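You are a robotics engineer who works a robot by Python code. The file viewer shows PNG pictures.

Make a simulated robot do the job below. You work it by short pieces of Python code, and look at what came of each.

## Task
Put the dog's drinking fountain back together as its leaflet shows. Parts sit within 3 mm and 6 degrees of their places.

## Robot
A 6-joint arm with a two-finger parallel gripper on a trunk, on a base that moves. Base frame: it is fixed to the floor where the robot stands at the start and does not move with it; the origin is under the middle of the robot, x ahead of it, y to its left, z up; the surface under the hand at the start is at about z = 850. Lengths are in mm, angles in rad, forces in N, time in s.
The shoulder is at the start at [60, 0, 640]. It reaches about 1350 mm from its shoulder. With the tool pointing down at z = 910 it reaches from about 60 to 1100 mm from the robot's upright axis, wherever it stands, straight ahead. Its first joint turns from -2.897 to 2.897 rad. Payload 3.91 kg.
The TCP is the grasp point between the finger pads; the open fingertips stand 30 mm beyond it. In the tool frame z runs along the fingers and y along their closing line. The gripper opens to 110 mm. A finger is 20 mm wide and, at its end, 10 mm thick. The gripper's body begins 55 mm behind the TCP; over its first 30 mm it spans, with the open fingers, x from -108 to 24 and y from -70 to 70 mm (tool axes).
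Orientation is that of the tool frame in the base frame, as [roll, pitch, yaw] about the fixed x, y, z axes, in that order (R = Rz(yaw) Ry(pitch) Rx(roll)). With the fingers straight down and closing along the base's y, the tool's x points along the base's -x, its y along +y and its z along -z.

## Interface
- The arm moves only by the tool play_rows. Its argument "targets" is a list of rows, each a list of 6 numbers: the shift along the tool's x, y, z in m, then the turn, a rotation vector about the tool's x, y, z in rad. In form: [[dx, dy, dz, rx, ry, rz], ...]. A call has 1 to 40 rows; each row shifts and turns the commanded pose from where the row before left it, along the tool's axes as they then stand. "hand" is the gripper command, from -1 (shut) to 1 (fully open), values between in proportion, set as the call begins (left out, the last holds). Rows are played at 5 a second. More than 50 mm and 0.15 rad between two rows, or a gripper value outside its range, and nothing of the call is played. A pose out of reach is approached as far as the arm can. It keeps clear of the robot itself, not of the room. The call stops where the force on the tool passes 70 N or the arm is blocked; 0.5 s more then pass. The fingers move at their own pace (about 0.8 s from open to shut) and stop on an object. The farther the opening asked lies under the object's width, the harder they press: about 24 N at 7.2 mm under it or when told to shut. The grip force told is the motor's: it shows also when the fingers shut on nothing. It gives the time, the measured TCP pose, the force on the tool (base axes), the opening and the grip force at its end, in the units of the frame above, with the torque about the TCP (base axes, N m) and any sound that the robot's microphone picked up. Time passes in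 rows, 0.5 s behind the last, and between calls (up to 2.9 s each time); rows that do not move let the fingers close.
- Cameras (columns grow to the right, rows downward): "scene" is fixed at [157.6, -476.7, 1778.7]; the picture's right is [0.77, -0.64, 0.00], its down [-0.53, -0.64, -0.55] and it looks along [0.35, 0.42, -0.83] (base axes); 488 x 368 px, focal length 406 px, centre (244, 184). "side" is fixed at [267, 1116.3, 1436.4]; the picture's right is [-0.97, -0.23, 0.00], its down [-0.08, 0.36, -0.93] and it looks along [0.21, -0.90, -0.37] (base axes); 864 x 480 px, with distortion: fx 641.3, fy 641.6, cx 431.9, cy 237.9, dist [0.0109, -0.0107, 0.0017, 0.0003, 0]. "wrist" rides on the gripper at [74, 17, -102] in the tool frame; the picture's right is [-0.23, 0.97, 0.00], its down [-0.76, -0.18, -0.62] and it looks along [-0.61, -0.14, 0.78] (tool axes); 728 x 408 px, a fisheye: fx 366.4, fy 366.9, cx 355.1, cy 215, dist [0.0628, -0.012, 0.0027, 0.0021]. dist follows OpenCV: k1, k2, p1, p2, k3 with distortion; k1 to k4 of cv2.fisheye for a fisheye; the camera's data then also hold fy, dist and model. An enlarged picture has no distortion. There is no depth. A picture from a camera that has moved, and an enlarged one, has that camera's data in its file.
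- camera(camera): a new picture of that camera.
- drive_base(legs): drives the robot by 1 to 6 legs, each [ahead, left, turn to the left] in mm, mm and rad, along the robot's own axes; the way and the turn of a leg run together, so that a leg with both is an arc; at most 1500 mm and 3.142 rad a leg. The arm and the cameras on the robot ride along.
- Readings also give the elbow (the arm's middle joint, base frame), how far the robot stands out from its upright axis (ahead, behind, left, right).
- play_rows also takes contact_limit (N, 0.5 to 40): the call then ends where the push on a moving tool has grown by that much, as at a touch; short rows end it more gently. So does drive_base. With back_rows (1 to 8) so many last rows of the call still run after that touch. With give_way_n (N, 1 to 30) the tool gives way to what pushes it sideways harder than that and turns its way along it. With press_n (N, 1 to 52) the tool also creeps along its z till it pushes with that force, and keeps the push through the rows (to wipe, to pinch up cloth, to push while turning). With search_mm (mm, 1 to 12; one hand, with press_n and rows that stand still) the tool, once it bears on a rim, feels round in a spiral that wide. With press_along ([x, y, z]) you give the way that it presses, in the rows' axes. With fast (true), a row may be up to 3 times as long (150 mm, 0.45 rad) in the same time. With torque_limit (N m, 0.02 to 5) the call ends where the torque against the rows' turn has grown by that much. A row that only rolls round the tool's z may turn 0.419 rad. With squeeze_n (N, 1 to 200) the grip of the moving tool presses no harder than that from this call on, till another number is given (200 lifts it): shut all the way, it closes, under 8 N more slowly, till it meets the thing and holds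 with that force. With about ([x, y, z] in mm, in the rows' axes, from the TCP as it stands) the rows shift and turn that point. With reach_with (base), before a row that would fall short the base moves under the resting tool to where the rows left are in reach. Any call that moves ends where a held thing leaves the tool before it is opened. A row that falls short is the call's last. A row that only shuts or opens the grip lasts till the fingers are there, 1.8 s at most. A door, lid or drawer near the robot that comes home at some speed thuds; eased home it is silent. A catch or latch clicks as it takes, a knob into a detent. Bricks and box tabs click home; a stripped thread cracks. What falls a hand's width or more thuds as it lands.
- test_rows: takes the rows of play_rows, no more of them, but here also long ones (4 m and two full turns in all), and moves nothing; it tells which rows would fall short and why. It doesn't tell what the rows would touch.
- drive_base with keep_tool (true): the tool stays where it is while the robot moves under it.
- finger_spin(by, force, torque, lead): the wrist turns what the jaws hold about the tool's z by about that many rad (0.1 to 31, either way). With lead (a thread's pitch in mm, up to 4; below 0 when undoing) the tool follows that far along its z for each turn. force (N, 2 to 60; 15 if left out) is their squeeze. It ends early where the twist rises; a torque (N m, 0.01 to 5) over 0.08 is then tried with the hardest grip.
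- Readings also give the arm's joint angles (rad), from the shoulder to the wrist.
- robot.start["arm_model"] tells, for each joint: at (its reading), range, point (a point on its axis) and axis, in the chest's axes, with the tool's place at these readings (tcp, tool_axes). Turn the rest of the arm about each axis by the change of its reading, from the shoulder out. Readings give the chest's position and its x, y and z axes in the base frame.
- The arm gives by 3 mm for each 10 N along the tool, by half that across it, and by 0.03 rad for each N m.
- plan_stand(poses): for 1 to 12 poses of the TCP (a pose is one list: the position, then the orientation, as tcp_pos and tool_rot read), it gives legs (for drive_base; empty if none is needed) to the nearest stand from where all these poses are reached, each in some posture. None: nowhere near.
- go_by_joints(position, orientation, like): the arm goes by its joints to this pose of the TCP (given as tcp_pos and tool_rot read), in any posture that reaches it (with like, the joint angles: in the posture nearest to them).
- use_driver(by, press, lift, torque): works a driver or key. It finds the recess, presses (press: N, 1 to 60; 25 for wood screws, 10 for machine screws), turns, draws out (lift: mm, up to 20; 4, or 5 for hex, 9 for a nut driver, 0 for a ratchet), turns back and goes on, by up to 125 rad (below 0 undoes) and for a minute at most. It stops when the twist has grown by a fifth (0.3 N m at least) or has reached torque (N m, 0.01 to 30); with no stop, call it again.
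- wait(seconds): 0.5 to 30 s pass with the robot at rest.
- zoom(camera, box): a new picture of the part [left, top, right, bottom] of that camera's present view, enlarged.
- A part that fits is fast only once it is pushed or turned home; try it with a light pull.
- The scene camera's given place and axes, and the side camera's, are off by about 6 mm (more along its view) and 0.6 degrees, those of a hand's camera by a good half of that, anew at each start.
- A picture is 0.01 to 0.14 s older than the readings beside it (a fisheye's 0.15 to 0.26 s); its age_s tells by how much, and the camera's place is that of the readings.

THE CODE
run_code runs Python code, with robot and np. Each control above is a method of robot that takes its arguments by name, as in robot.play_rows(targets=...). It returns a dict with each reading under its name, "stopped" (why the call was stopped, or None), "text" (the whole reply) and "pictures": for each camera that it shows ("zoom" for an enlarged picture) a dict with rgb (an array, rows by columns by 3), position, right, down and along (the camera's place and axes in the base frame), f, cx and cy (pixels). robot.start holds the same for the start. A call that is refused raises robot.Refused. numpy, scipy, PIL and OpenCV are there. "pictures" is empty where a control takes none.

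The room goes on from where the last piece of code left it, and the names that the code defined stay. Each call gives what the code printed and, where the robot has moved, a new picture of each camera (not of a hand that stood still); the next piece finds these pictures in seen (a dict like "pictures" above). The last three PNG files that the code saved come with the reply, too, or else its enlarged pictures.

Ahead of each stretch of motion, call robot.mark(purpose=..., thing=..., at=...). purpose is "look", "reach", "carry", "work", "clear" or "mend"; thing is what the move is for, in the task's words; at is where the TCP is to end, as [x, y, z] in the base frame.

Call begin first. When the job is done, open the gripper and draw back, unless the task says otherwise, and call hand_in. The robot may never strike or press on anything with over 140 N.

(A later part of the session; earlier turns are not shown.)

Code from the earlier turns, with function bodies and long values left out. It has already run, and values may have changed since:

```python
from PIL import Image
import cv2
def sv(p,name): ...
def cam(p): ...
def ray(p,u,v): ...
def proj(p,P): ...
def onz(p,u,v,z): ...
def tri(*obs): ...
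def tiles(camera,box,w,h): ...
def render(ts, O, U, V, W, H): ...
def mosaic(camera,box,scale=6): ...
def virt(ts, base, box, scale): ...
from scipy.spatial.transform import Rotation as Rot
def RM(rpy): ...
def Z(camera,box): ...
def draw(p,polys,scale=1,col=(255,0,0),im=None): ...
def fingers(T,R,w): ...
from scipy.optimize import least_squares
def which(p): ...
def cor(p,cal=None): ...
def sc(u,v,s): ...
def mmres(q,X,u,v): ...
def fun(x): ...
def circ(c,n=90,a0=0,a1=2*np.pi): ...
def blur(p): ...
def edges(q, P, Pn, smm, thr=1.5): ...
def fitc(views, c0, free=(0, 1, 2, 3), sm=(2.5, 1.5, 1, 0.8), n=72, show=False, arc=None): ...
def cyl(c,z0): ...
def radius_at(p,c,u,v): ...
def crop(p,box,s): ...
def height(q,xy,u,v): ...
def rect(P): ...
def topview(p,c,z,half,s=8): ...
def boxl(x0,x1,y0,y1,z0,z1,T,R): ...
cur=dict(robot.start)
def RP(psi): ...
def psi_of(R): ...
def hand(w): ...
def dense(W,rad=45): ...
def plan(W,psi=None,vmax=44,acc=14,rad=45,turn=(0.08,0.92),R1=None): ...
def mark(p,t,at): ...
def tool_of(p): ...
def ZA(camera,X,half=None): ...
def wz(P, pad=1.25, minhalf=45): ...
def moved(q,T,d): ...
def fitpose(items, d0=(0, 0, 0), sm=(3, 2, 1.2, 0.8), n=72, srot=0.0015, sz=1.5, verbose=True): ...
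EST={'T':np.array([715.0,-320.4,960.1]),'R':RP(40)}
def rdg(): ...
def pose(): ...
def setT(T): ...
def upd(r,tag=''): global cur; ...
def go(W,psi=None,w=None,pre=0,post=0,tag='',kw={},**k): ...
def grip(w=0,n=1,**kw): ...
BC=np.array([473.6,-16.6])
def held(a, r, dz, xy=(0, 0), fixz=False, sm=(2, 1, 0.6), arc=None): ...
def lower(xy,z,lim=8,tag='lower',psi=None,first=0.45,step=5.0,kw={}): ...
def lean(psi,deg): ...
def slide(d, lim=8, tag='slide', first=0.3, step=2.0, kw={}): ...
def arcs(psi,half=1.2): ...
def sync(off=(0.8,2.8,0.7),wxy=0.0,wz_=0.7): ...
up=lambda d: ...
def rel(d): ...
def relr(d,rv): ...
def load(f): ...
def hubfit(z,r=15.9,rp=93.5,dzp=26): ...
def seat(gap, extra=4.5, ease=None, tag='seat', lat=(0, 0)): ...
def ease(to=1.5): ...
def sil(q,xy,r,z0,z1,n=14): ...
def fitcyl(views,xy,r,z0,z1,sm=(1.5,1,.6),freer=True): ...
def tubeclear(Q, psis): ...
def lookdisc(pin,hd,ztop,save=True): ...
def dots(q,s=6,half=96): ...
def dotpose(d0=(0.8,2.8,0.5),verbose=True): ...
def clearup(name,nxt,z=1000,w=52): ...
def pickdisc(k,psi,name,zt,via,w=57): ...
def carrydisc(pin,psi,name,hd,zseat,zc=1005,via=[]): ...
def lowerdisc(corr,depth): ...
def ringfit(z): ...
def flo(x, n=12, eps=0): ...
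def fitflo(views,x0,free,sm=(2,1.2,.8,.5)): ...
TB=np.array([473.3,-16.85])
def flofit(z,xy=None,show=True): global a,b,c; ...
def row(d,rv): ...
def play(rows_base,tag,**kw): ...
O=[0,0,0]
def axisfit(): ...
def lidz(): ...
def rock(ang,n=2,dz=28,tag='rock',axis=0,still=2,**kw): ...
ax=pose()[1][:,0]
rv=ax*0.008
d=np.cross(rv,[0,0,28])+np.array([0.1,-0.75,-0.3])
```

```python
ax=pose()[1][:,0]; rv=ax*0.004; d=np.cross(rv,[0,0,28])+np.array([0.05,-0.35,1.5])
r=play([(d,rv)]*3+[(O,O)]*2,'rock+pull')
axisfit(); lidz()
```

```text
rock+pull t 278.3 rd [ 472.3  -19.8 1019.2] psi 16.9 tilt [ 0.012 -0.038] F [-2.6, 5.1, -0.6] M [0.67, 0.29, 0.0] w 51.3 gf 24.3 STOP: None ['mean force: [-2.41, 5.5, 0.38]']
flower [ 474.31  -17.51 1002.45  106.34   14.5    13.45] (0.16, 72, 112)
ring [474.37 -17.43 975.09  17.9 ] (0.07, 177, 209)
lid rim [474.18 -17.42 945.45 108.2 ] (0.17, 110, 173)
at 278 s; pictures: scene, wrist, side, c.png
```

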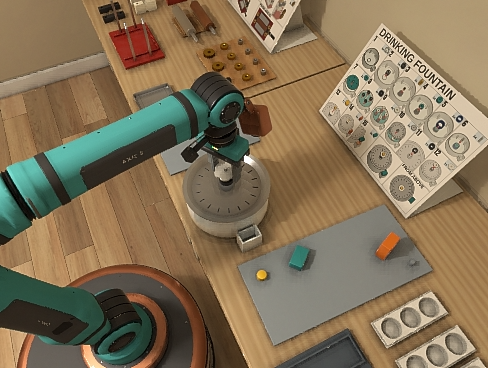

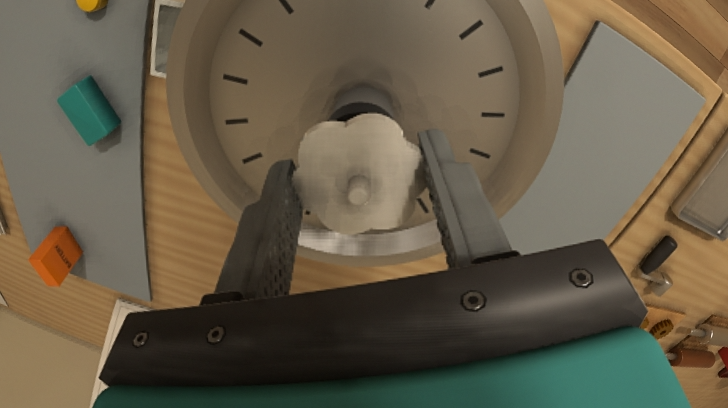

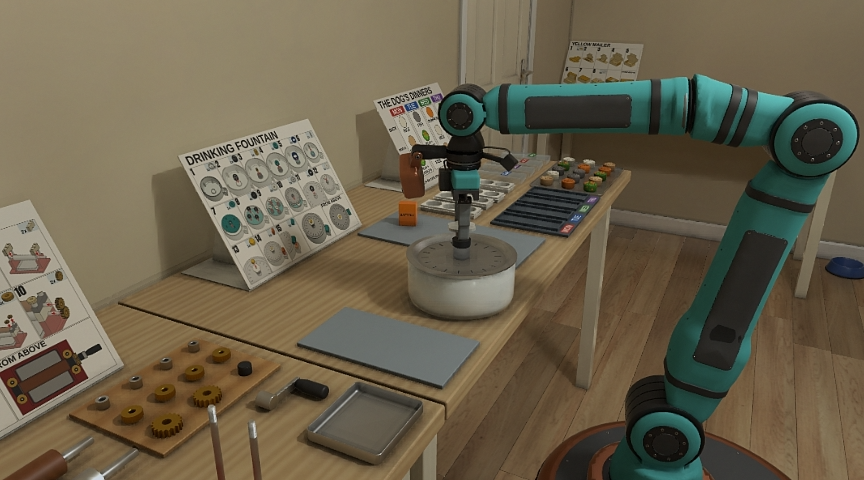

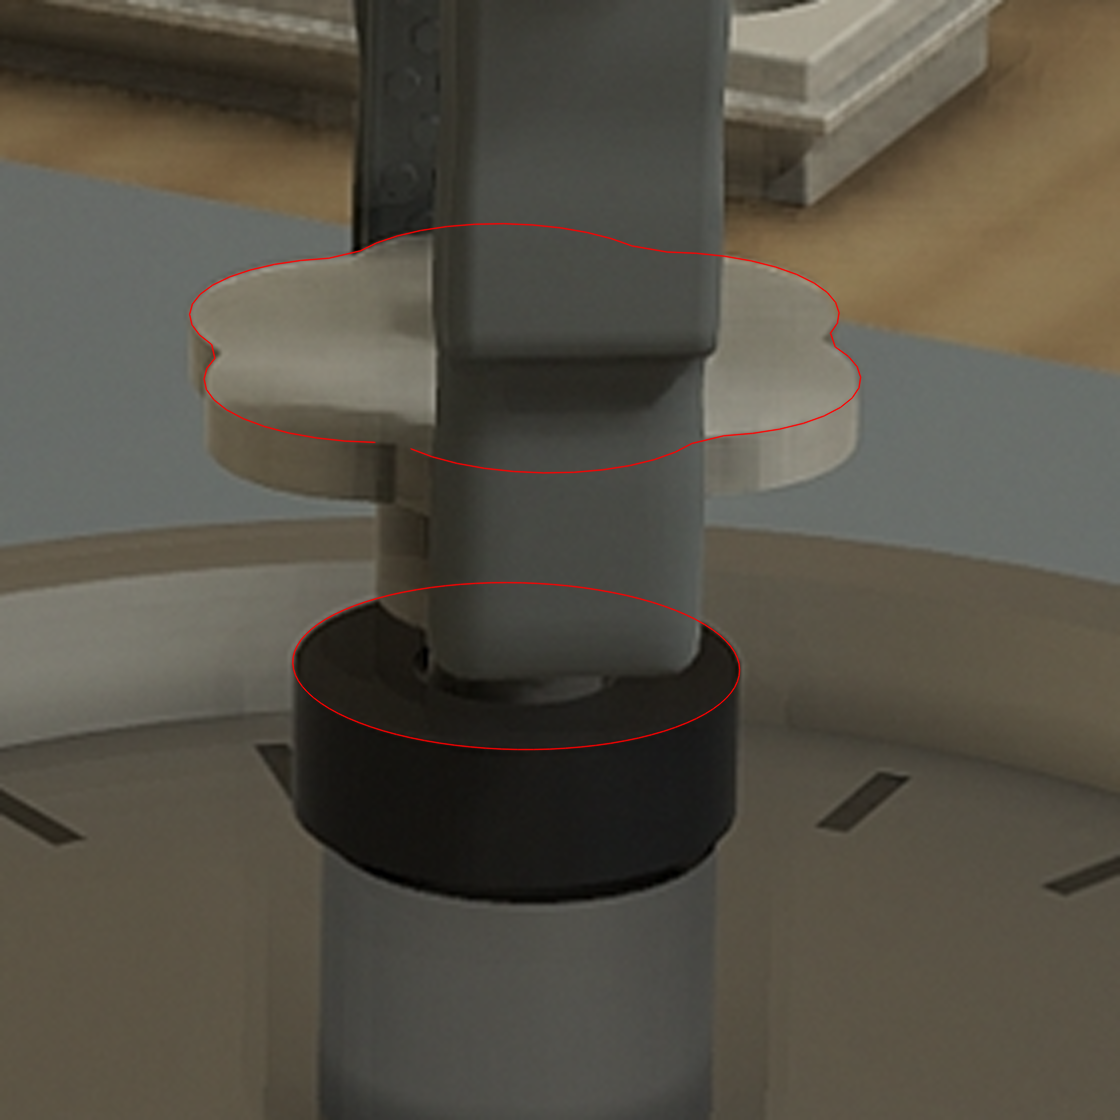

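```python
ax=pose()[1][:,0]; rv=-ax*0.058/3; d=np.cross(rv,[0,0,28])+np.array([-1.15,2.55,-1.6])/3
r=play([(d,rv)]*3+[(O,O)]*2,'neutral')
axisfit(); lidz()
b=ZA('scene',[473.6,-16.6,900]); c=ZA('side',[473.6,-16.6,900])
print('bowl wall',fitcyl([b,c],BC,104,905,935,sm=(2,1,.6)))
sv(c,'c.png')
print(robot.start['arm_model'])
```

```text
neutral t 279.4 rd [ 471.9  -20.3 1019.7] psi 16.8 tilt [ 0.011 -0.02 ] F [1.0, -2.9, 0.0] M [-0.34, -0.12, -0.03] w 51.3 gf 23.9 STOP: None ['mean force: [0.29, -2.2, -0.55]']
flower [ 474.04  -17.44 1002.73  106.07   14.5    13.45] (0.25, 63, 109)
ring [473.96 -17.42 975.62  17.9 ] (0.13, 182, 228)
lid rim [474.24 -17.42 945.47 108.2 ] (0.23, 106, 179)
bowl wall (array([473.51 , -16.078, 104.977]), (0.05, 29))
{'at': [-0.24836, 0.01047, 0.0, 1.46869, -0.00087, 1.65963, 0.24784], 'range': [[-2.86234, 2.86234], [-1.46608, 2.05949], [0.0, 0.0], [0.03491, 2.56563], [-2.86234, 2.86234], [-2.00713, 2.00713], [-3.00197, 3.00197]], 'point': [[-1.5, -0.3, -149.3], [-1.9, -0.3, 0.7], [-0.6, 0.0, 178.5], [47.1, 12.3, 593.1], [211.9, 54.0, 655.7], [570.9, 145.1, 690.9], [571.3, 145.1, 620.9]], 'axis': [[0.003, 0.0005, -1.0], [-0.2458, 0.9693, -0.0002], [0.0, 0.0, 0.0], [-0.2458, 0.9693, -0.0002], [0.965, 0.2447, 0.0945], [-0.2457, 0.9693, -0.0011], [0.0058, 0.0003, -1.0]], 'slides': [False, False, False, False, False, False, False], 'tcp': [572.1, 145.2, 485.9], 'tool_axes': [[-1.0, -0.0003, -0.0058], [-0.0004, 1.0, 0.0003], [0.0058, 0.0003, -1.0]]}
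at 279 s; pictures: scene, wrist, side, c.png
```

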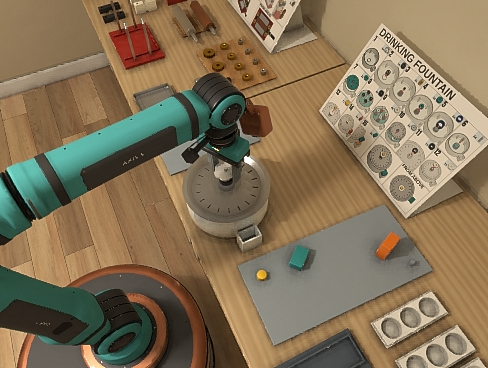

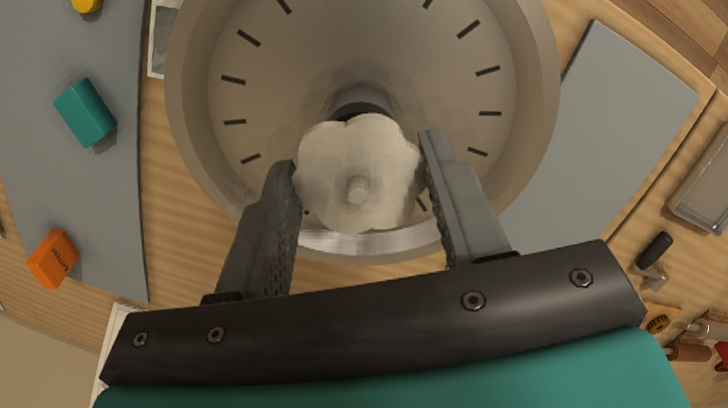

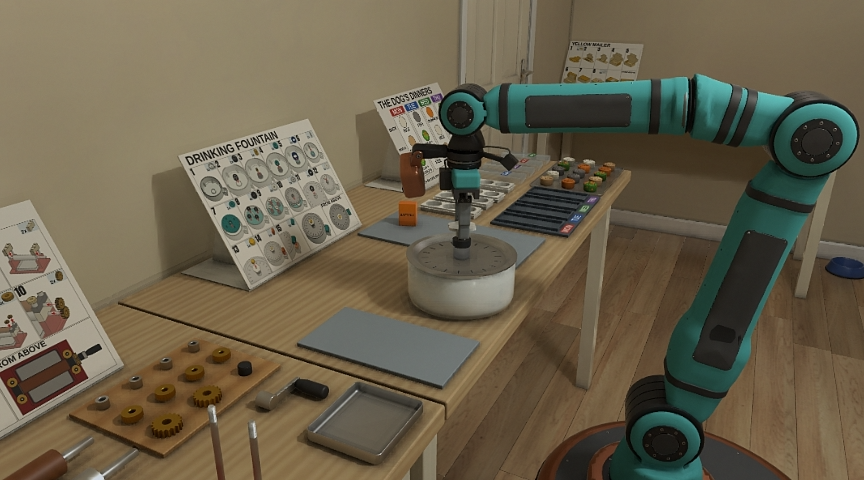

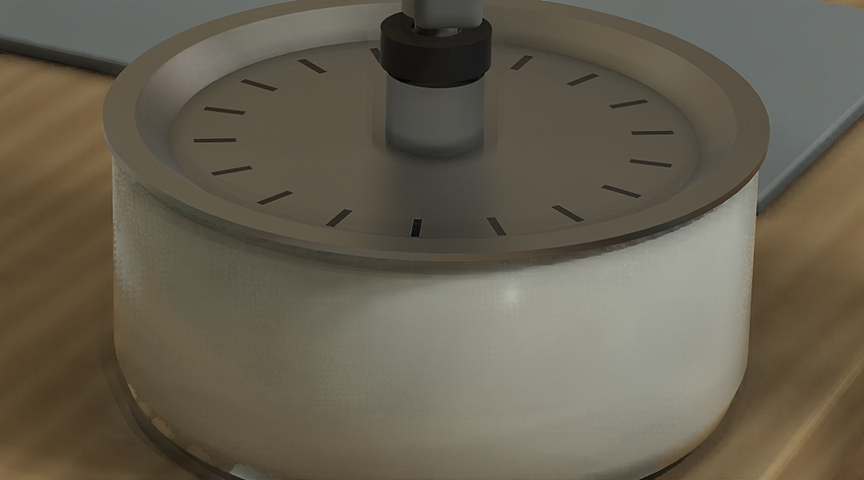

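```python
a=Z('wrist',[340,90,560,310]); sv(a,'a.png'); A_f=a
T,R=tool_of(a); q=cor(a)
# the finger's face at tool x=+10, drawn flat: y to the right, z downward
im=render([q],T+R@np.array([10,15,-60.]),R[:,1]/10,R[:,2]/10,500,950)
im=np.ascontiguousarray(np.array(im).astype(np.uint8))
for y in range(15,66,5): cv2.line(im,((y-15)*10,0),((y-15)*10,950),(255,0,0) if y%10==0 else (90,60,60),1); cv2.putText(im,str(y),((y-15)*10+2,12),0,.4,(255,255,0))
for z in range(-60,36,10): cv2.line(im,(0,(z+60)*10),(500,(z+60)*10),(255,0,0),1); cv2.putText(im,str(z),(2,(z+60)*10-2),0,.4,(255,255,0))
Image.fromarray(im).save('b.png')
```

```text
at 279 s; pictures: a.png, b.png
```

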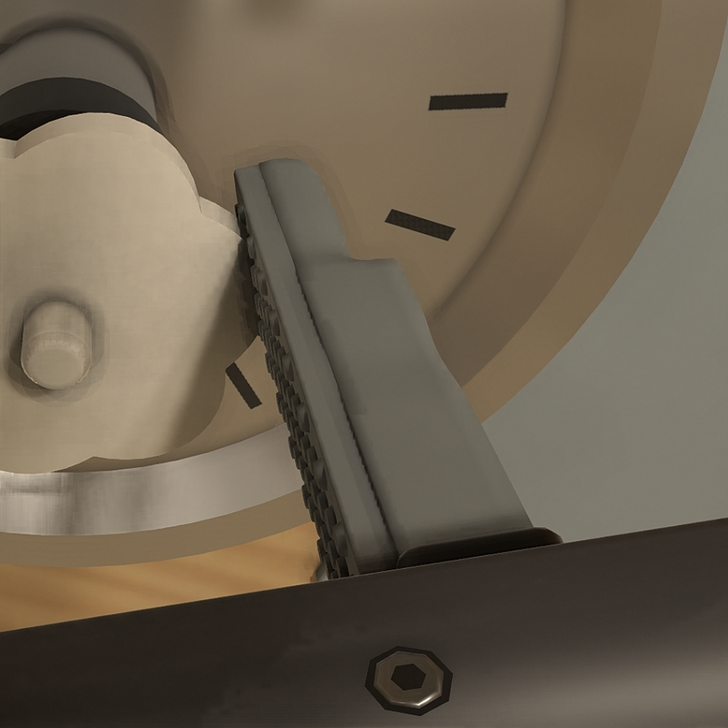

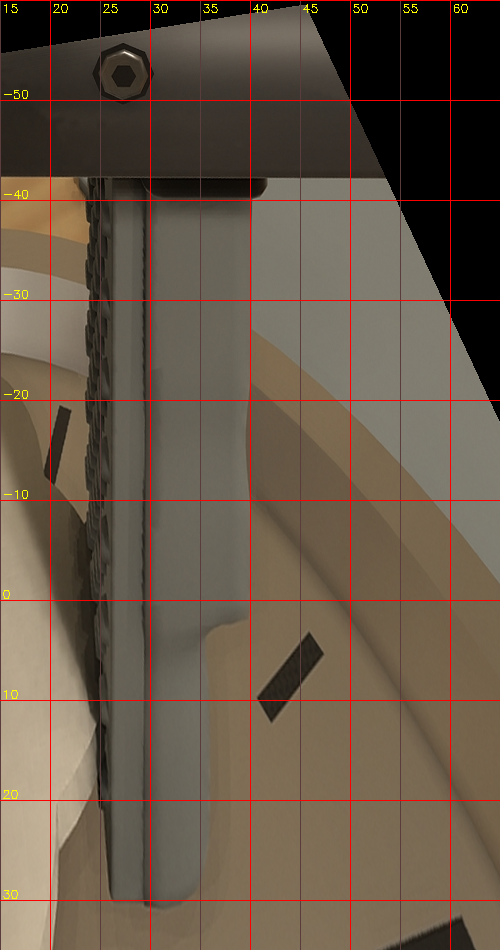

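```python
b=ZA('scene',[*TB,945]); c=ZA('side',[*TB,945])
print('dish edge',fitc([b,c],[474,-17.2,937,84.5],sm=(2,1.5,1,.6),n=160))
print('rim inner',fitc([b,c],[474,-17.2,945.5,96],sm=(2,1.5,1,.6),n=160))
print('hub foot',fitc([(b,np.radians(170),np.radians(290)),(c,np.radians(50),np.radians(150))],[473.7,-17,937,15.9],free=(0,1,2),sm=(1.5,1,.6)))
AZ=np.radians(16.2); EF=np.array([np.cos(AZ),np.sin(AZ),0]); EZ=np.array([0,0,1.])
def RH(beta,sgn):
    bb=np.radians(beta); z=EF*np.cos(bb)-EZ*np.sin(bb); u=EF*np.sin(bb)+EZ*np.cos(bb); y=sgn*u
    return np.stack([np.cross(y,z),y,z],1)
AX=np.array([473.4,-16.8])
def TCPH(rho,zc,beta=22):
    return np.r_[AX,zc]-EF*rho-RH(beta,1)[:,2]*30
def scenepts(top=True):
    P=[]
    for r_,zs in [(108.3,[944,945.6]),(102,[945.6]),(96,[945.6]),(90,[941.5]),(84,[937.2]),(70,[937.2]),(55,[937.2]),(40,[937.2]),(25,[937.2]),(105,[860,880,900,915,930]),(15.9,[940,950,961])]+([(17.9,[962.4,968,974.4]),(11.5,[981,989]),(28,[997,1002]),(18,[997,1002]),(4.5,[1009.7])] if top else []):
        for z in zs: P.append(circ([*AX,z,r_],max(12,int(r_*1.5))))
    return np.concatenate(P)
def handboxes(w): 
    h=w/2
    return {'tipA':(-10,10,h,h+10.3,2,30.5),'tipB':(-10,10,-h-10.3,-h,2,30.5),'finA':(-11,11,h,h+16,-55,2),'finB':(-11,11,-h-16,-h,-55,2),'body':(-48,25,-70,70,-130,-53),'housing':(-112,-66,-46,46,-150,-35),'cam':(50,100,-10,45,-135,-80),'wrist':(-55,55,-55,55,-260,-130)}
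def clearance(T,R,w,P):
    L=(P-T)@R; out={}
    for k,(x0,x1,y0,y1,z0,z1) in handboxes(w).items():
        d=np.maximum(np.maximum(np.array([x0,y0,z0])-L,L-np.array([x1,y1,z1])),0); out[k]=np.linalg.norm(d,axis=1).min()
    return out
def rowposes(rows,T,R):
    out=[]
    for r_ in rows:
        T=T+R@np.array(r_[:3])*1000; R=R@Rot.from_rotvec(r_[3:]).as_matrix(); out.append((T,R))
    return out
def pathclear(rows,w,P,skip=0):
    ps=rowposes(rows,*pose()); cs=[clearance(T,R,w,P) for T,R in ps[skip:]]
    return {k:round(min(c_[k] for c_ in cs),1) for k in cs[0]}
SP=scenepts()
saved=dict(EST); print(EST)
EST['T']=np.array([474.,-16.5,1056.])
for sgn in (1,-1):
    R1=RH(22,sgn); Tn=TCPH(62,968.5+(62-25.7)*np.tan(np.radians(22)))
    rows,Q=plan([np.r_[AX,1075]-EF*60,Tn+[0,0,35]-EF*15,Tn],R1=R1,turn=(0.0,0.8))
    print(sgn,len(rows),Tn.round(1),'tool x',R1[:,0].round(2),pathclear(rows,27,SP))
    t=robot.test_rows(targets=[rel([0,0,36])]+rows); print(t['text'])
    print('final',{k:round(v,1) for k,v in clearance(TCPH(25.7,968.5),R1,27,SP).items()})
EST.update(saved)
```

```text
dish edge (array([473.822, -17.208, 937.282,  85.494]), (0.13, 196, 232))
rim inner (array([473.718, -17.009, 946.304,  96.952]), (0.13, 219, 233))
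hub foot (array([473.706, -17.091, 936.802,  15.9  ]), (0.12, 98, 144))
{'T': array([ 474.019,  -15.89 , 1020.223]), 'R': array([[-0.957, -0.29 ,  0.005],
       [-0.29 ,  0.957, -0.007],
       [-0.003, -0.008, -1.   ]]), 'off': array([1.942, 3.796, 0.123])}
1 22 [387.2 -41.9 994.4] tool x [-0.28  0.96 -0.  ] {'tipA': np.float64(19.1), 'tipB': np.float64(17.4), 'finA': np.float64(45.8), 'finB': np.float64(20.9), 'body': np.float64(54.1), 'housing': np.float64(49.9), 'cam': np.float64(96.4), 'wrist': np.float64(131.1)}
every row is in reach
final {'tipA': np.float64(1.8), 'tipB': np.float64(10.1), 'finA': np.float64(13.4), 'finB': np.float64(15.8), 'body': np.float64(15.0), 'housing': np.float64(15.0), 'cam': np.float64(63.7), 'wrist': np.float64(92.0)}
-1 22 [387.2 -41.9 994.4] tool x [ 0.28 -0.96  0.  ] {'tipA': np.float64(17.2), 'tipB': np.float64(19.4), 'finA': np.float64(20.9), 'finB': np.float64(46.0), 'body': np.float64(54.1), 'housing': np.float64(49.9), 'cam': np.float64(87.6), 'wrist': np.float64(131.1)}
every row is in reach
final {'tipA': np.float64(10.1), 'tipB': np.float64(1.8), 'finA': np.float64(15.8), 'finB': np.float64(13.4), 'body': np.float64(15.0), 'housing': np.float64(14.9), 'cam': np.float64(50.0), 'wrist': np.float64(92.0)}
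at 279 s; pictures: scene, wrist, side, 685_zoom.png, 686_zoom.png
```

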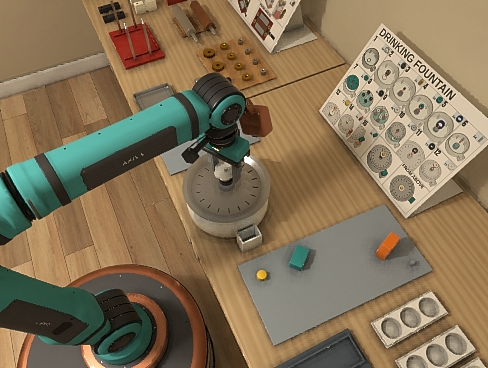

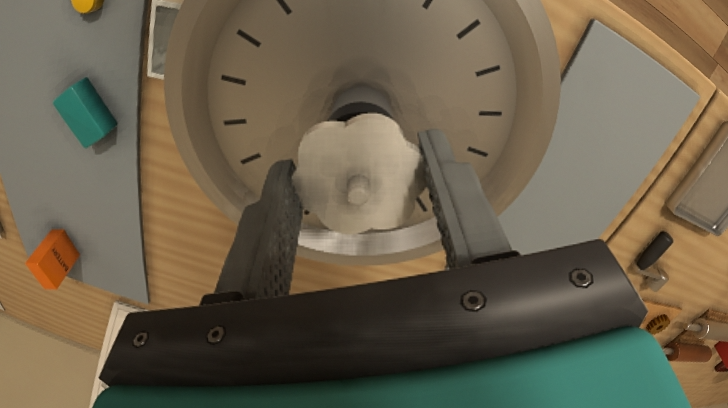

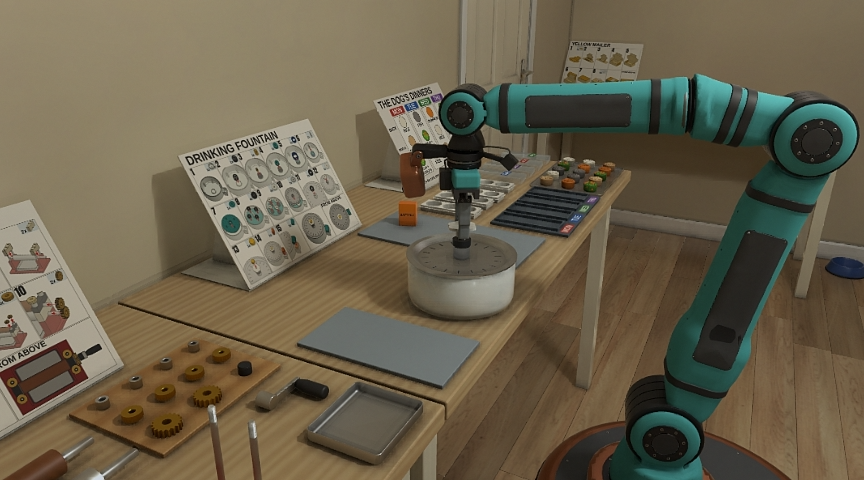

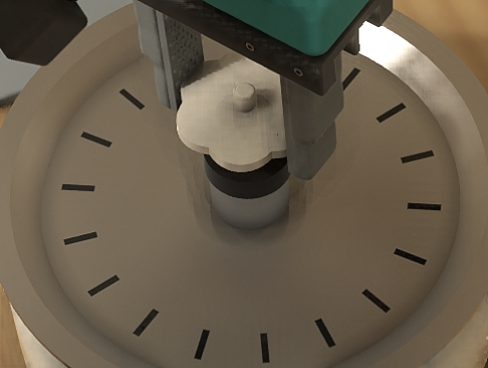

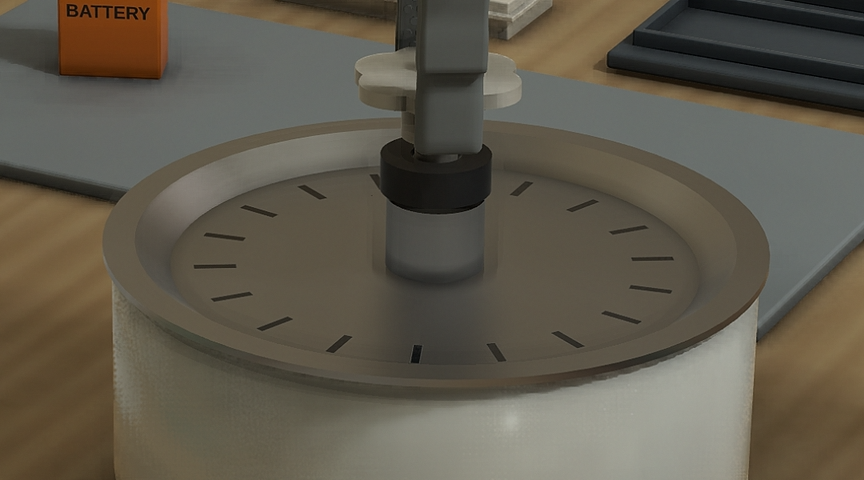

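```python
EST['T']=np.array([473.8,-16.4,1020.0])
R1=RH(22,-1); Tn=TCPH(58,968.5+(58-25.7)*np.tan(np.radians(22)))
mark('mend','white flower',Tn)
go([[473,-16.6,1056]],w=66,pre=2)
ZF=1002; axisfit()
go([np.r_[AX,1075]-EF*60,Tn+[0,0,35]-EF*15,Tn],R1=R1,turn=(0.0,0.8),w=27,post=2)
print(cur['text'])
a=wz(np.r_[circ([*AX,1002,30]),circ([*AX,937,30])]); b=ZA('scene',[*(AX-EF[:2]*20),970]); c=ZA('side',[*(AX-EF[:2]*30),970])
sv(a,'a.png'); sv(b,'b.png'); sv(c,'c.png')
```

```text
t 281.3 rd [ 472.6  -19.1 1055.4] psi 16.8 tilt [ 0.01  -0.006] F [0.3, -0.1, -0.1] M [-0.03, 0.04, 0.0] w 66.2 gf 0.0 STOP: None []
   est [ 473.   -16.6 1056. ] est-rd [0.4 2.5 0.6]
flower [ 473.32  -16.33 1001.84  106.39   14.5    13.45] (0.13, 112, 136)
ring [473.38 -16.25 974.42  17.9 ] (0.07, 200, 228)
 t 287.2 rd [388.3 -43.9 992.4] psi 106.0 tilt [0.89  0.255] F [0.1, 0.7, 0.5] M [0.05, 0.0, 0.01] w 27.4 gf 0.0 STOP: None ['mean force: [0.05, 0.11, -0.13]']
   est [390.99 -40.74 992.79] est-rd [2.69 3.16 0.39]
time: 287.2
tcp_pos: [388.3, -43.9, 992.4]
tool_rot: [-1.958, -0.001, -1.291]
ft_force: [0.1, 0.7, 0.5]
mean force: [0.05, 0.11, -0.13]
moment: [0.05, 0.0, 0.01]
gripper_width: 27.4
gripper_force: 0.0
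joint angles: [0.585, -0.752, 0.0, 2.47, 1.187, 0.864, -3.002]
elbow: [-248.6, 207.9, 1104.7]
joints allow a turn about the tool's z of: [5.934, 0.0]
robot x, y, heading: [-2.6, 1.2, -0.002]
stands out: [427.0, 349.0, 305.0, 305.0]
chest position: [60.1, 1.4, 640.5]
chest axes: [[1.0, 0.0, 0.0001], [0.0, 1.0, -0.0008], [-0.0001, 0.0008, 1.0]]
at 287 s; pictures: scene, wrist, side, a.png, b.png, c.png
```

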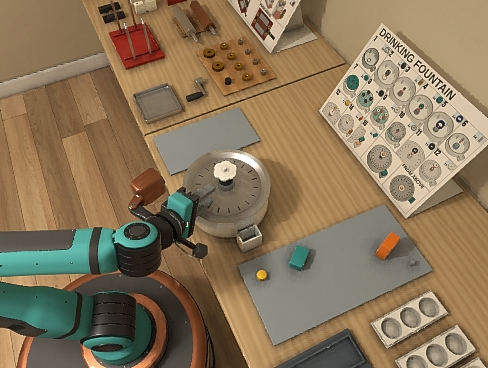

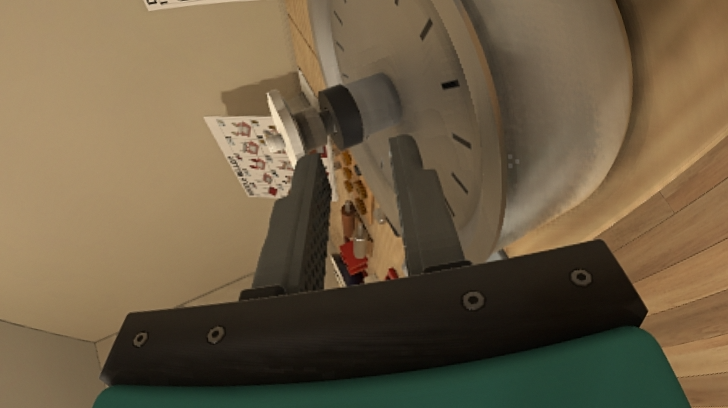

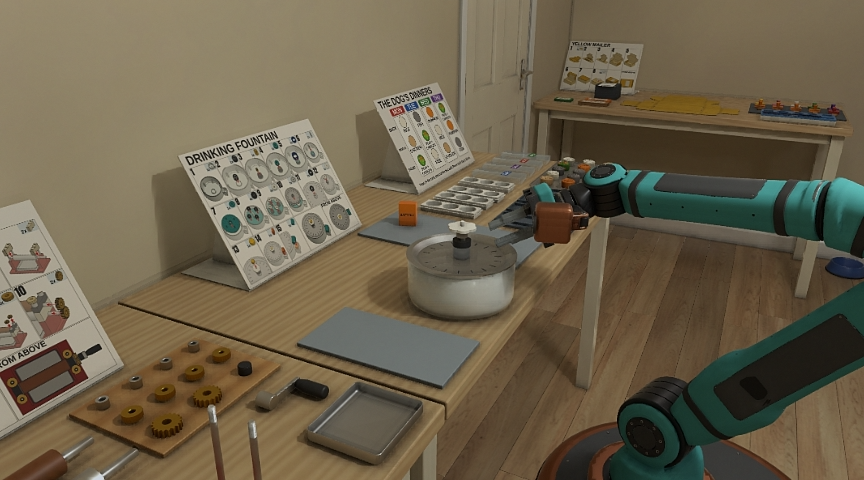

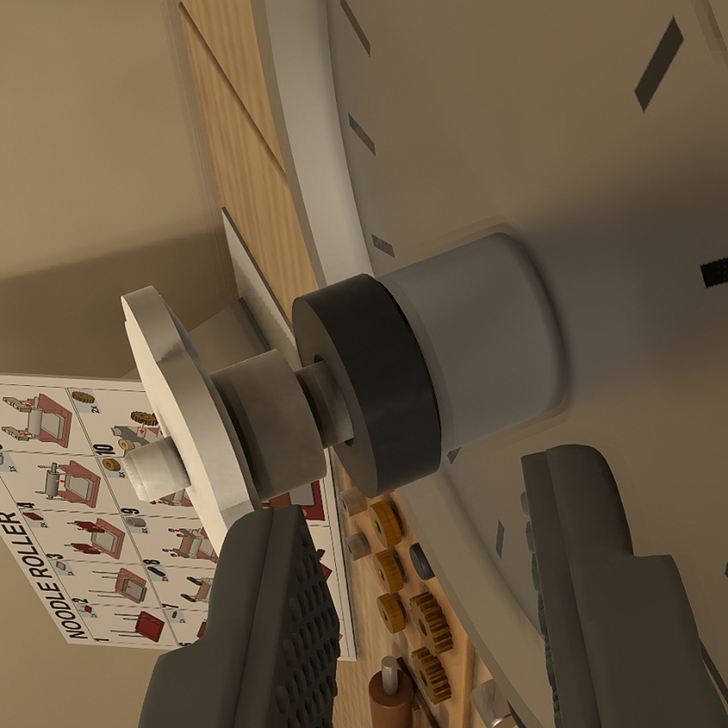

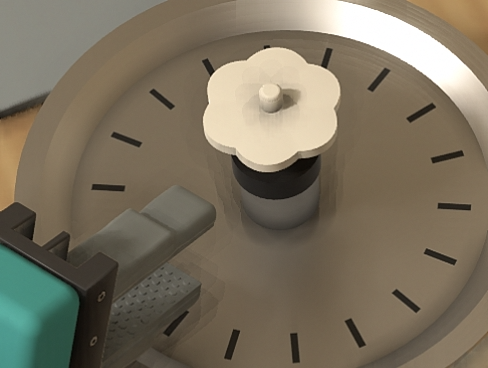

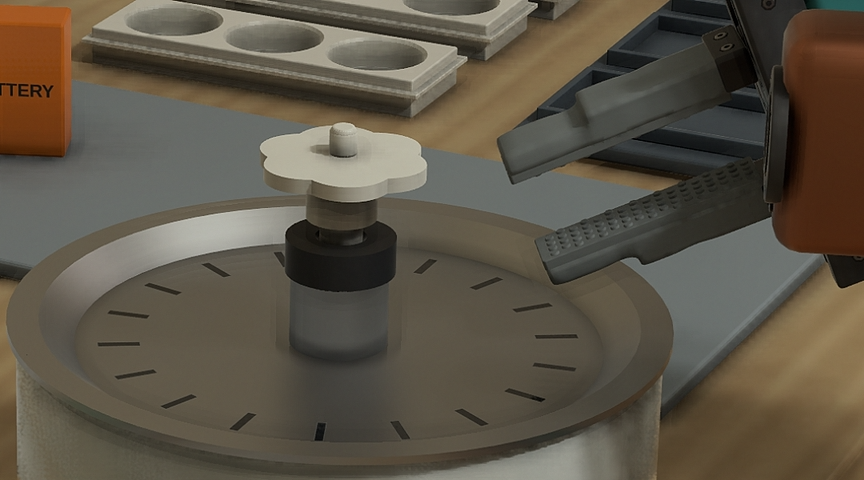

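```python
def boxlines(T,R,bx):
    x0,x1,y0,y1,z0,z1=bx; L=[]
    for x in (x0,x1): L.append(np.array([[x,y0,z0],[x,y1,z0],[x,y1,z1],[x,y0,z1],[x,y0,z0]]))
    for y in (y0,y1): L.append(np.array([[x0,y,z1],[x1,y,z1]]))
    return [T+l@R.T for l in L]
def fingers(T,R,w):
    h=w/2; return boxlines(T,R,(-10,10,h,h+10.3,2,30.3))+boxlines(T,R,(-10,10,-h-10.3,-h,2,30.3))
def prylook(zr=974.42,fit=True):
    global a,b,c
    a=wz(np.r_[circ([*AX,1002,30]),circ([*AX,937,30])]); b=ZA('scene',[*(AX-EF[:2]*20),970]); c=ZA('side',[*(AX-EF[:2]*30),970])
    rg,e=fitc([b,c],[*AX,zr,17.9],free=(0,1,2),sm=(2,1.2,1,.6,.4),n=140); print('ring',rg.round(2),e)
    return rg
rg=prylook()
Tt,Rt,d=fitpose([(a,rg),(a,[473.8,-17.2,937.28,85.5]),(a,[473.7,-17.0,946.2,96.95])],d0=(2,3,0.5),sm=(3,2,1.2,.8),n=120,srot=0.004,sz=3)
print(Tt, EST['T'], Rt.round(3))
w=cur['gripper_width']
Image.fromarray(draw(cor(b),fingers(Tt,Rt,w),2.5)).save('b.png'); Image.fromarray(draw(cor(c),fingers(Tt,Rt,w),1.5)).save('c.png')
Image.fromarray(draw(moved(cor(a),tool_of(a)[0],d),[circ(rg),circ([473.8,-17.2,937.28,85.5],300),circ([*rg[:2],981,11.5])],1.3)).save('a.png')
print(robot.test_rows(targets=[[0,0,0.035,0,0,0],rel([0,0,-17])])['text'])
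```

```text
ring [473.37 -16.21 974.44  17.9 ] (0.07, 189, 217)
d [-0.72  0.8  -0.46] [-1.5  2.7 -0. ] true T [388.86 -43.08 992.96] [(0.03, 99), (0.08, 23), (0.12, 29)]
[388.857 -43.082 992.955] [390.992 -40.742 992.788] [[ 0.278 -0.364  0.889]
 [-0.961 -0.107  0.257]
 [ 0.002 -0.925 -0.379]]
would fall short: row 2 (row 2: joint 6 at its end (1 is at the shoulder); short by 10.0 mm and 0.017 rad; another posture of the arm reaches the last pose; with reach_with the robot looks for a place from which the rows are in reach)
at 287 s; pictures: scene, wrist, side, b.png, c.png, a.png
```

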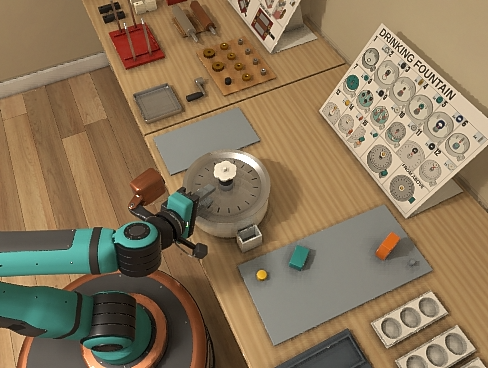

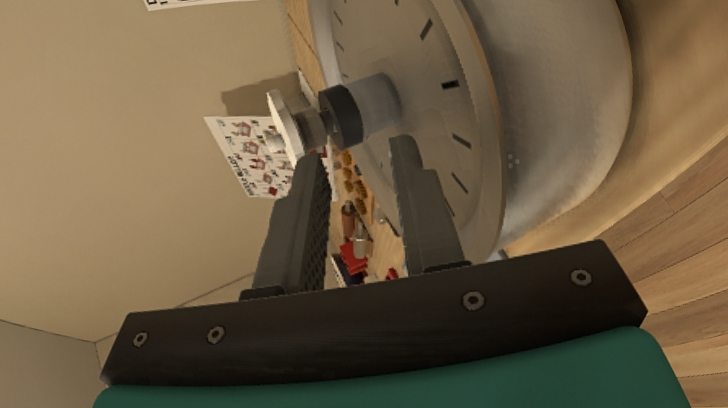

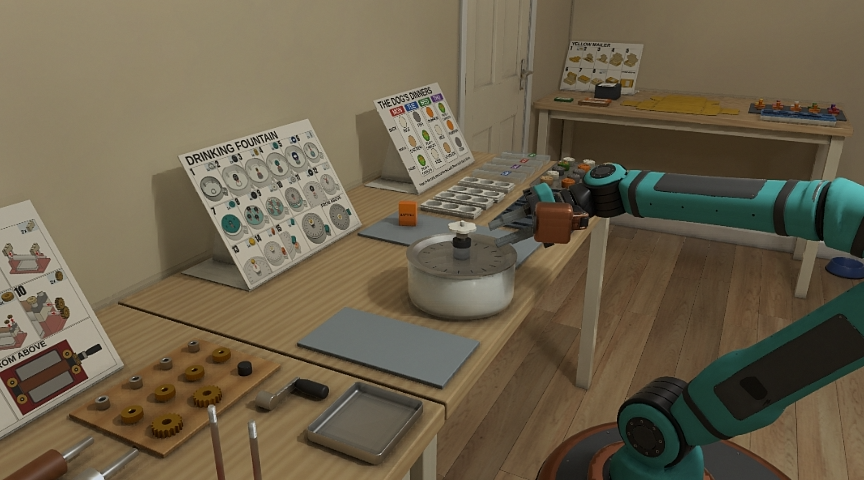

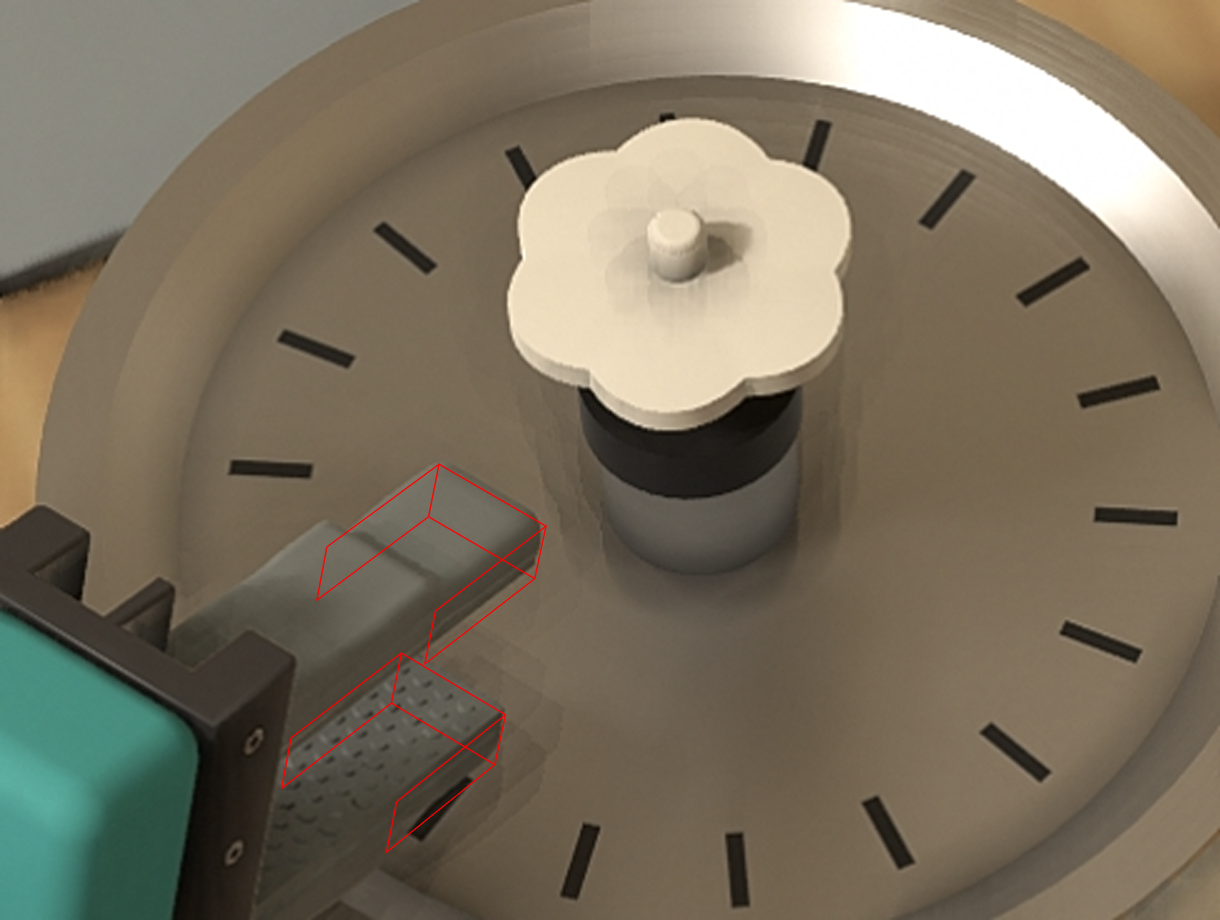

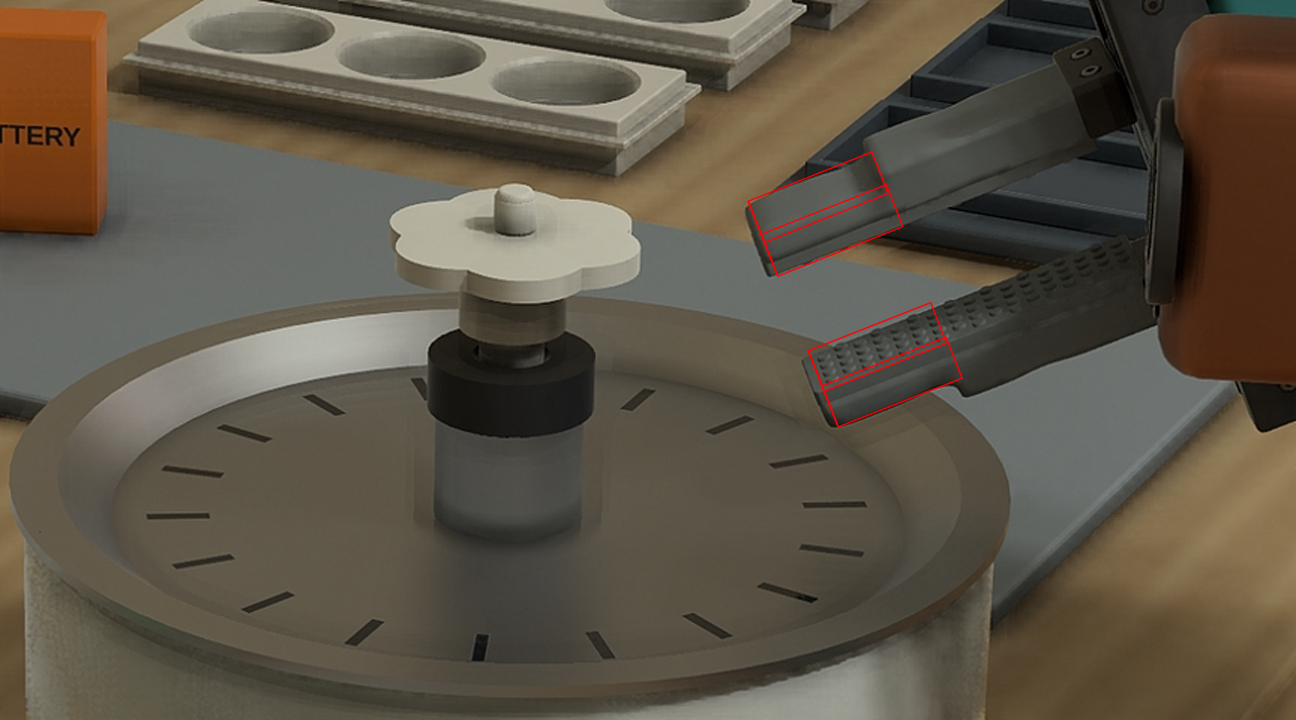

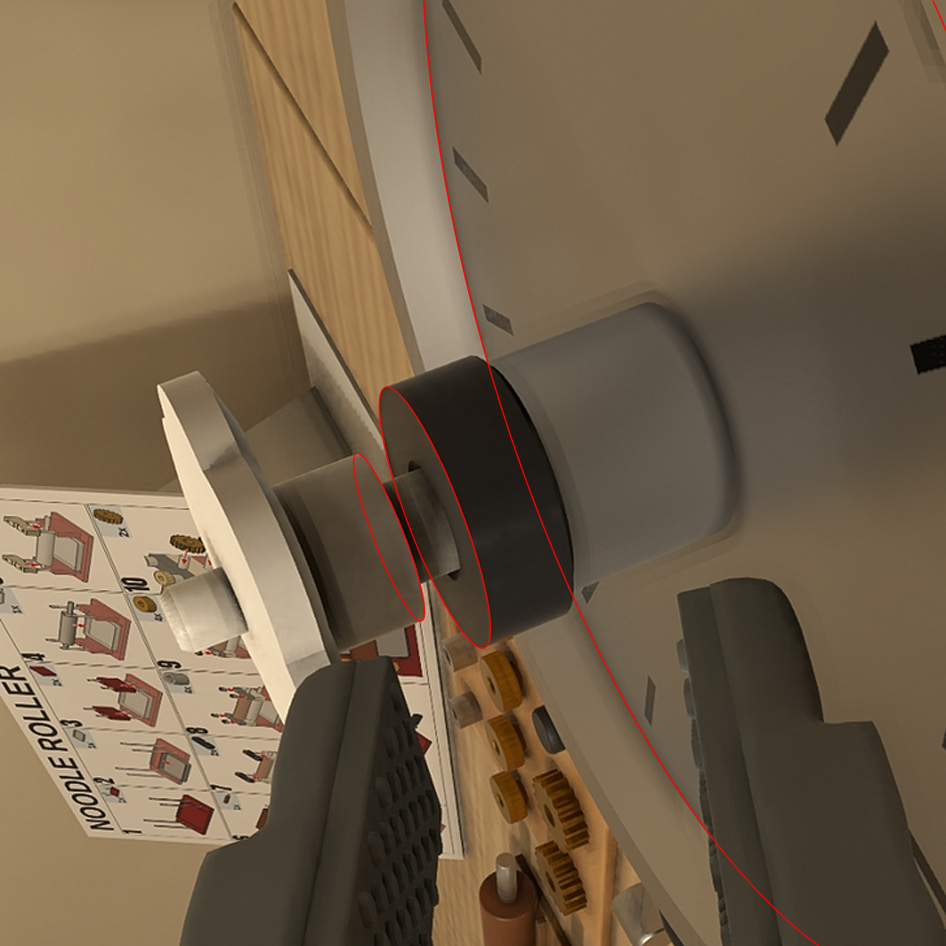

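```python
AM=robot.start['arm_model']
def FK(qj):
    T=np.array(AM['tcp'],float); R=np.array(AM['tool_axes'],float).T
    u,_,vt=np.linalg.svd(R); R=u@vt
    for i in reversed(range(7)):
        ax=np.array(AM['axis'][i]); 
        if not ax.any(): continue
        Q=Rot.from_rotvec(ax/np.linalg.norm(ax)*(qj[i]-AM['at'][i])).as_matrix(); p=np.array(AM['point'][i])
        T=p+Q@(T-p); R=Q@R
    return T+np.array([60.3,0.5,640]),R
q0=np.array(cur['joint angles']); Tq,Rq=FK(q0); print(Tq,rdg()[0]); print(Rot.from_matrix(Rq@rdg()[1].T).as_rotvec())
def IK(T,R,q):
    idx=[0,1,3,4,5,6]
    def f(x):
        qq=np.array(q,float); qq[idx]=x; t,r=FK(qq); return np.r_[t-T,Rot.from_matrix(r@R.T).as_rotvec()*300]
    s=least_squares(f,np.array(q)[idx]); qq=np.array(q,float); qq[idx]=s.x; return qq
print(IK(rdg()[0],rdg()[1],q0).round(3))
for beta in (22,24,25,27):
    for rho,zc in ((25.7,968.5),(22,951)):
        print(beta,rho,zc,IK(TCPH(rho,zc,beta),RH(beta,-1),q0).round(3))
```

```text
[387.229 -45.243 994.327] [388.3 -43.9 992.4]
[ 0.002 -0.003  0.001]
[ 0.574 -0.751  0.     2.472  1.182  0.852 -2.997]
22 25.7 968.5 [ 0.434 -0.694  0.     2.477  1.221  0.705 -3.012]
22 22 951 [ 0.423 -0.682  0.     2.504  1.265  0.681 -3.066]
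24 25.7 968.5 [ 0.424 -0.691  0.     2.462  1.153  0.705 -2.949]
24 22 951 [ 0.413 -0.679  0.     2.489  1.194  0.68  -3.   ]
25 25.7 968.5 [ 0.419 -0.689  0.     2.454  1.119  0.707 -2.918]
25 22 951 [ 0.407 -0.677  0.     2.482  1.158  0.68  -2.967]
27 25.7 968.5 [ 0.407 -0.684  0.     2.439  1.052  0.711 -2.856]
27 22 951 [ 0.396 -0.673  0.     2.467  1.089  0.683 -2.901]
at 287 s; pictures: none, as the robot has not moved
```

```python
AX=np.array([473.4,-16.3])
setT([389.3,-42.6,992.8])
R25=RH(25,-1); Tp=TCPH(28.3,968.0,25)
mark('mend','white flower',Tp)
Tm=TCPH(40,968.0+11.7*0.466-0.5,25)
go([Tm,Tp],R1=R25,vmax=9,acc=5,turn=(0,0.6),rad=8,kw=dict(contact_limit=3))
def handfit(rg):
    Tt,Rt,d=fitpose([(a,rg),(a,[473.8,-17.2,937.28,85.5]),(a,[473.7,-17.0,946.2,96.95])],d0=(0,0.8,-0.3),sm=(3,2,1.2,.8),n=120,srot=0.004,sz=3)
    Cc=Tt+Rt[:,2]*30; dd=Cc[:2]-AX
    print('tip centre rho %.1f lat %.1f z %.1f'%(-dd@EF[:2],np.cross(EF[:2],dd),Cc[2]))
    w=cur['gripper_width']
    Image.fromarray(draw(cor(c),fingers(Tt,Rt,w)+[circ(rg)],1.5)).save('c.png'); sv(a,'a.png')
    return Tt,Rt
rg=prylook(); Tt,Rt=handfit(rg); print(cur['joint angles'])
```

```text
t 289.1 rd [419.5 -33.9 980.5] psi 106.0 tilt [0.873 0.247] F [0.9, 0.1, 0.4] M [-0.03, 0.0, -0.03] w 27.4 gf 0.1 STOP: None []
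   est [420.11 -31.78 980.68] est-rd [0.61 2.12 0.18]
ring [473.33 -16.21 974.41  17.9 ] (0.1, 188, 221)
d [-2.    2.87  1.52] [-0.7  1.5 -0. ] true T [418.8  -31.05 982.02] [(0.07, 93), (0.1, 21), (0.05, 28)]
tip centre rho 29.4 lat 0.9 z 969.3
[0.435, -0.698, 0.0, 2.456, 1.121, 0.719, -2.925]
at 289 s; pictures: scene, wrist, side, c.png, a.png
```

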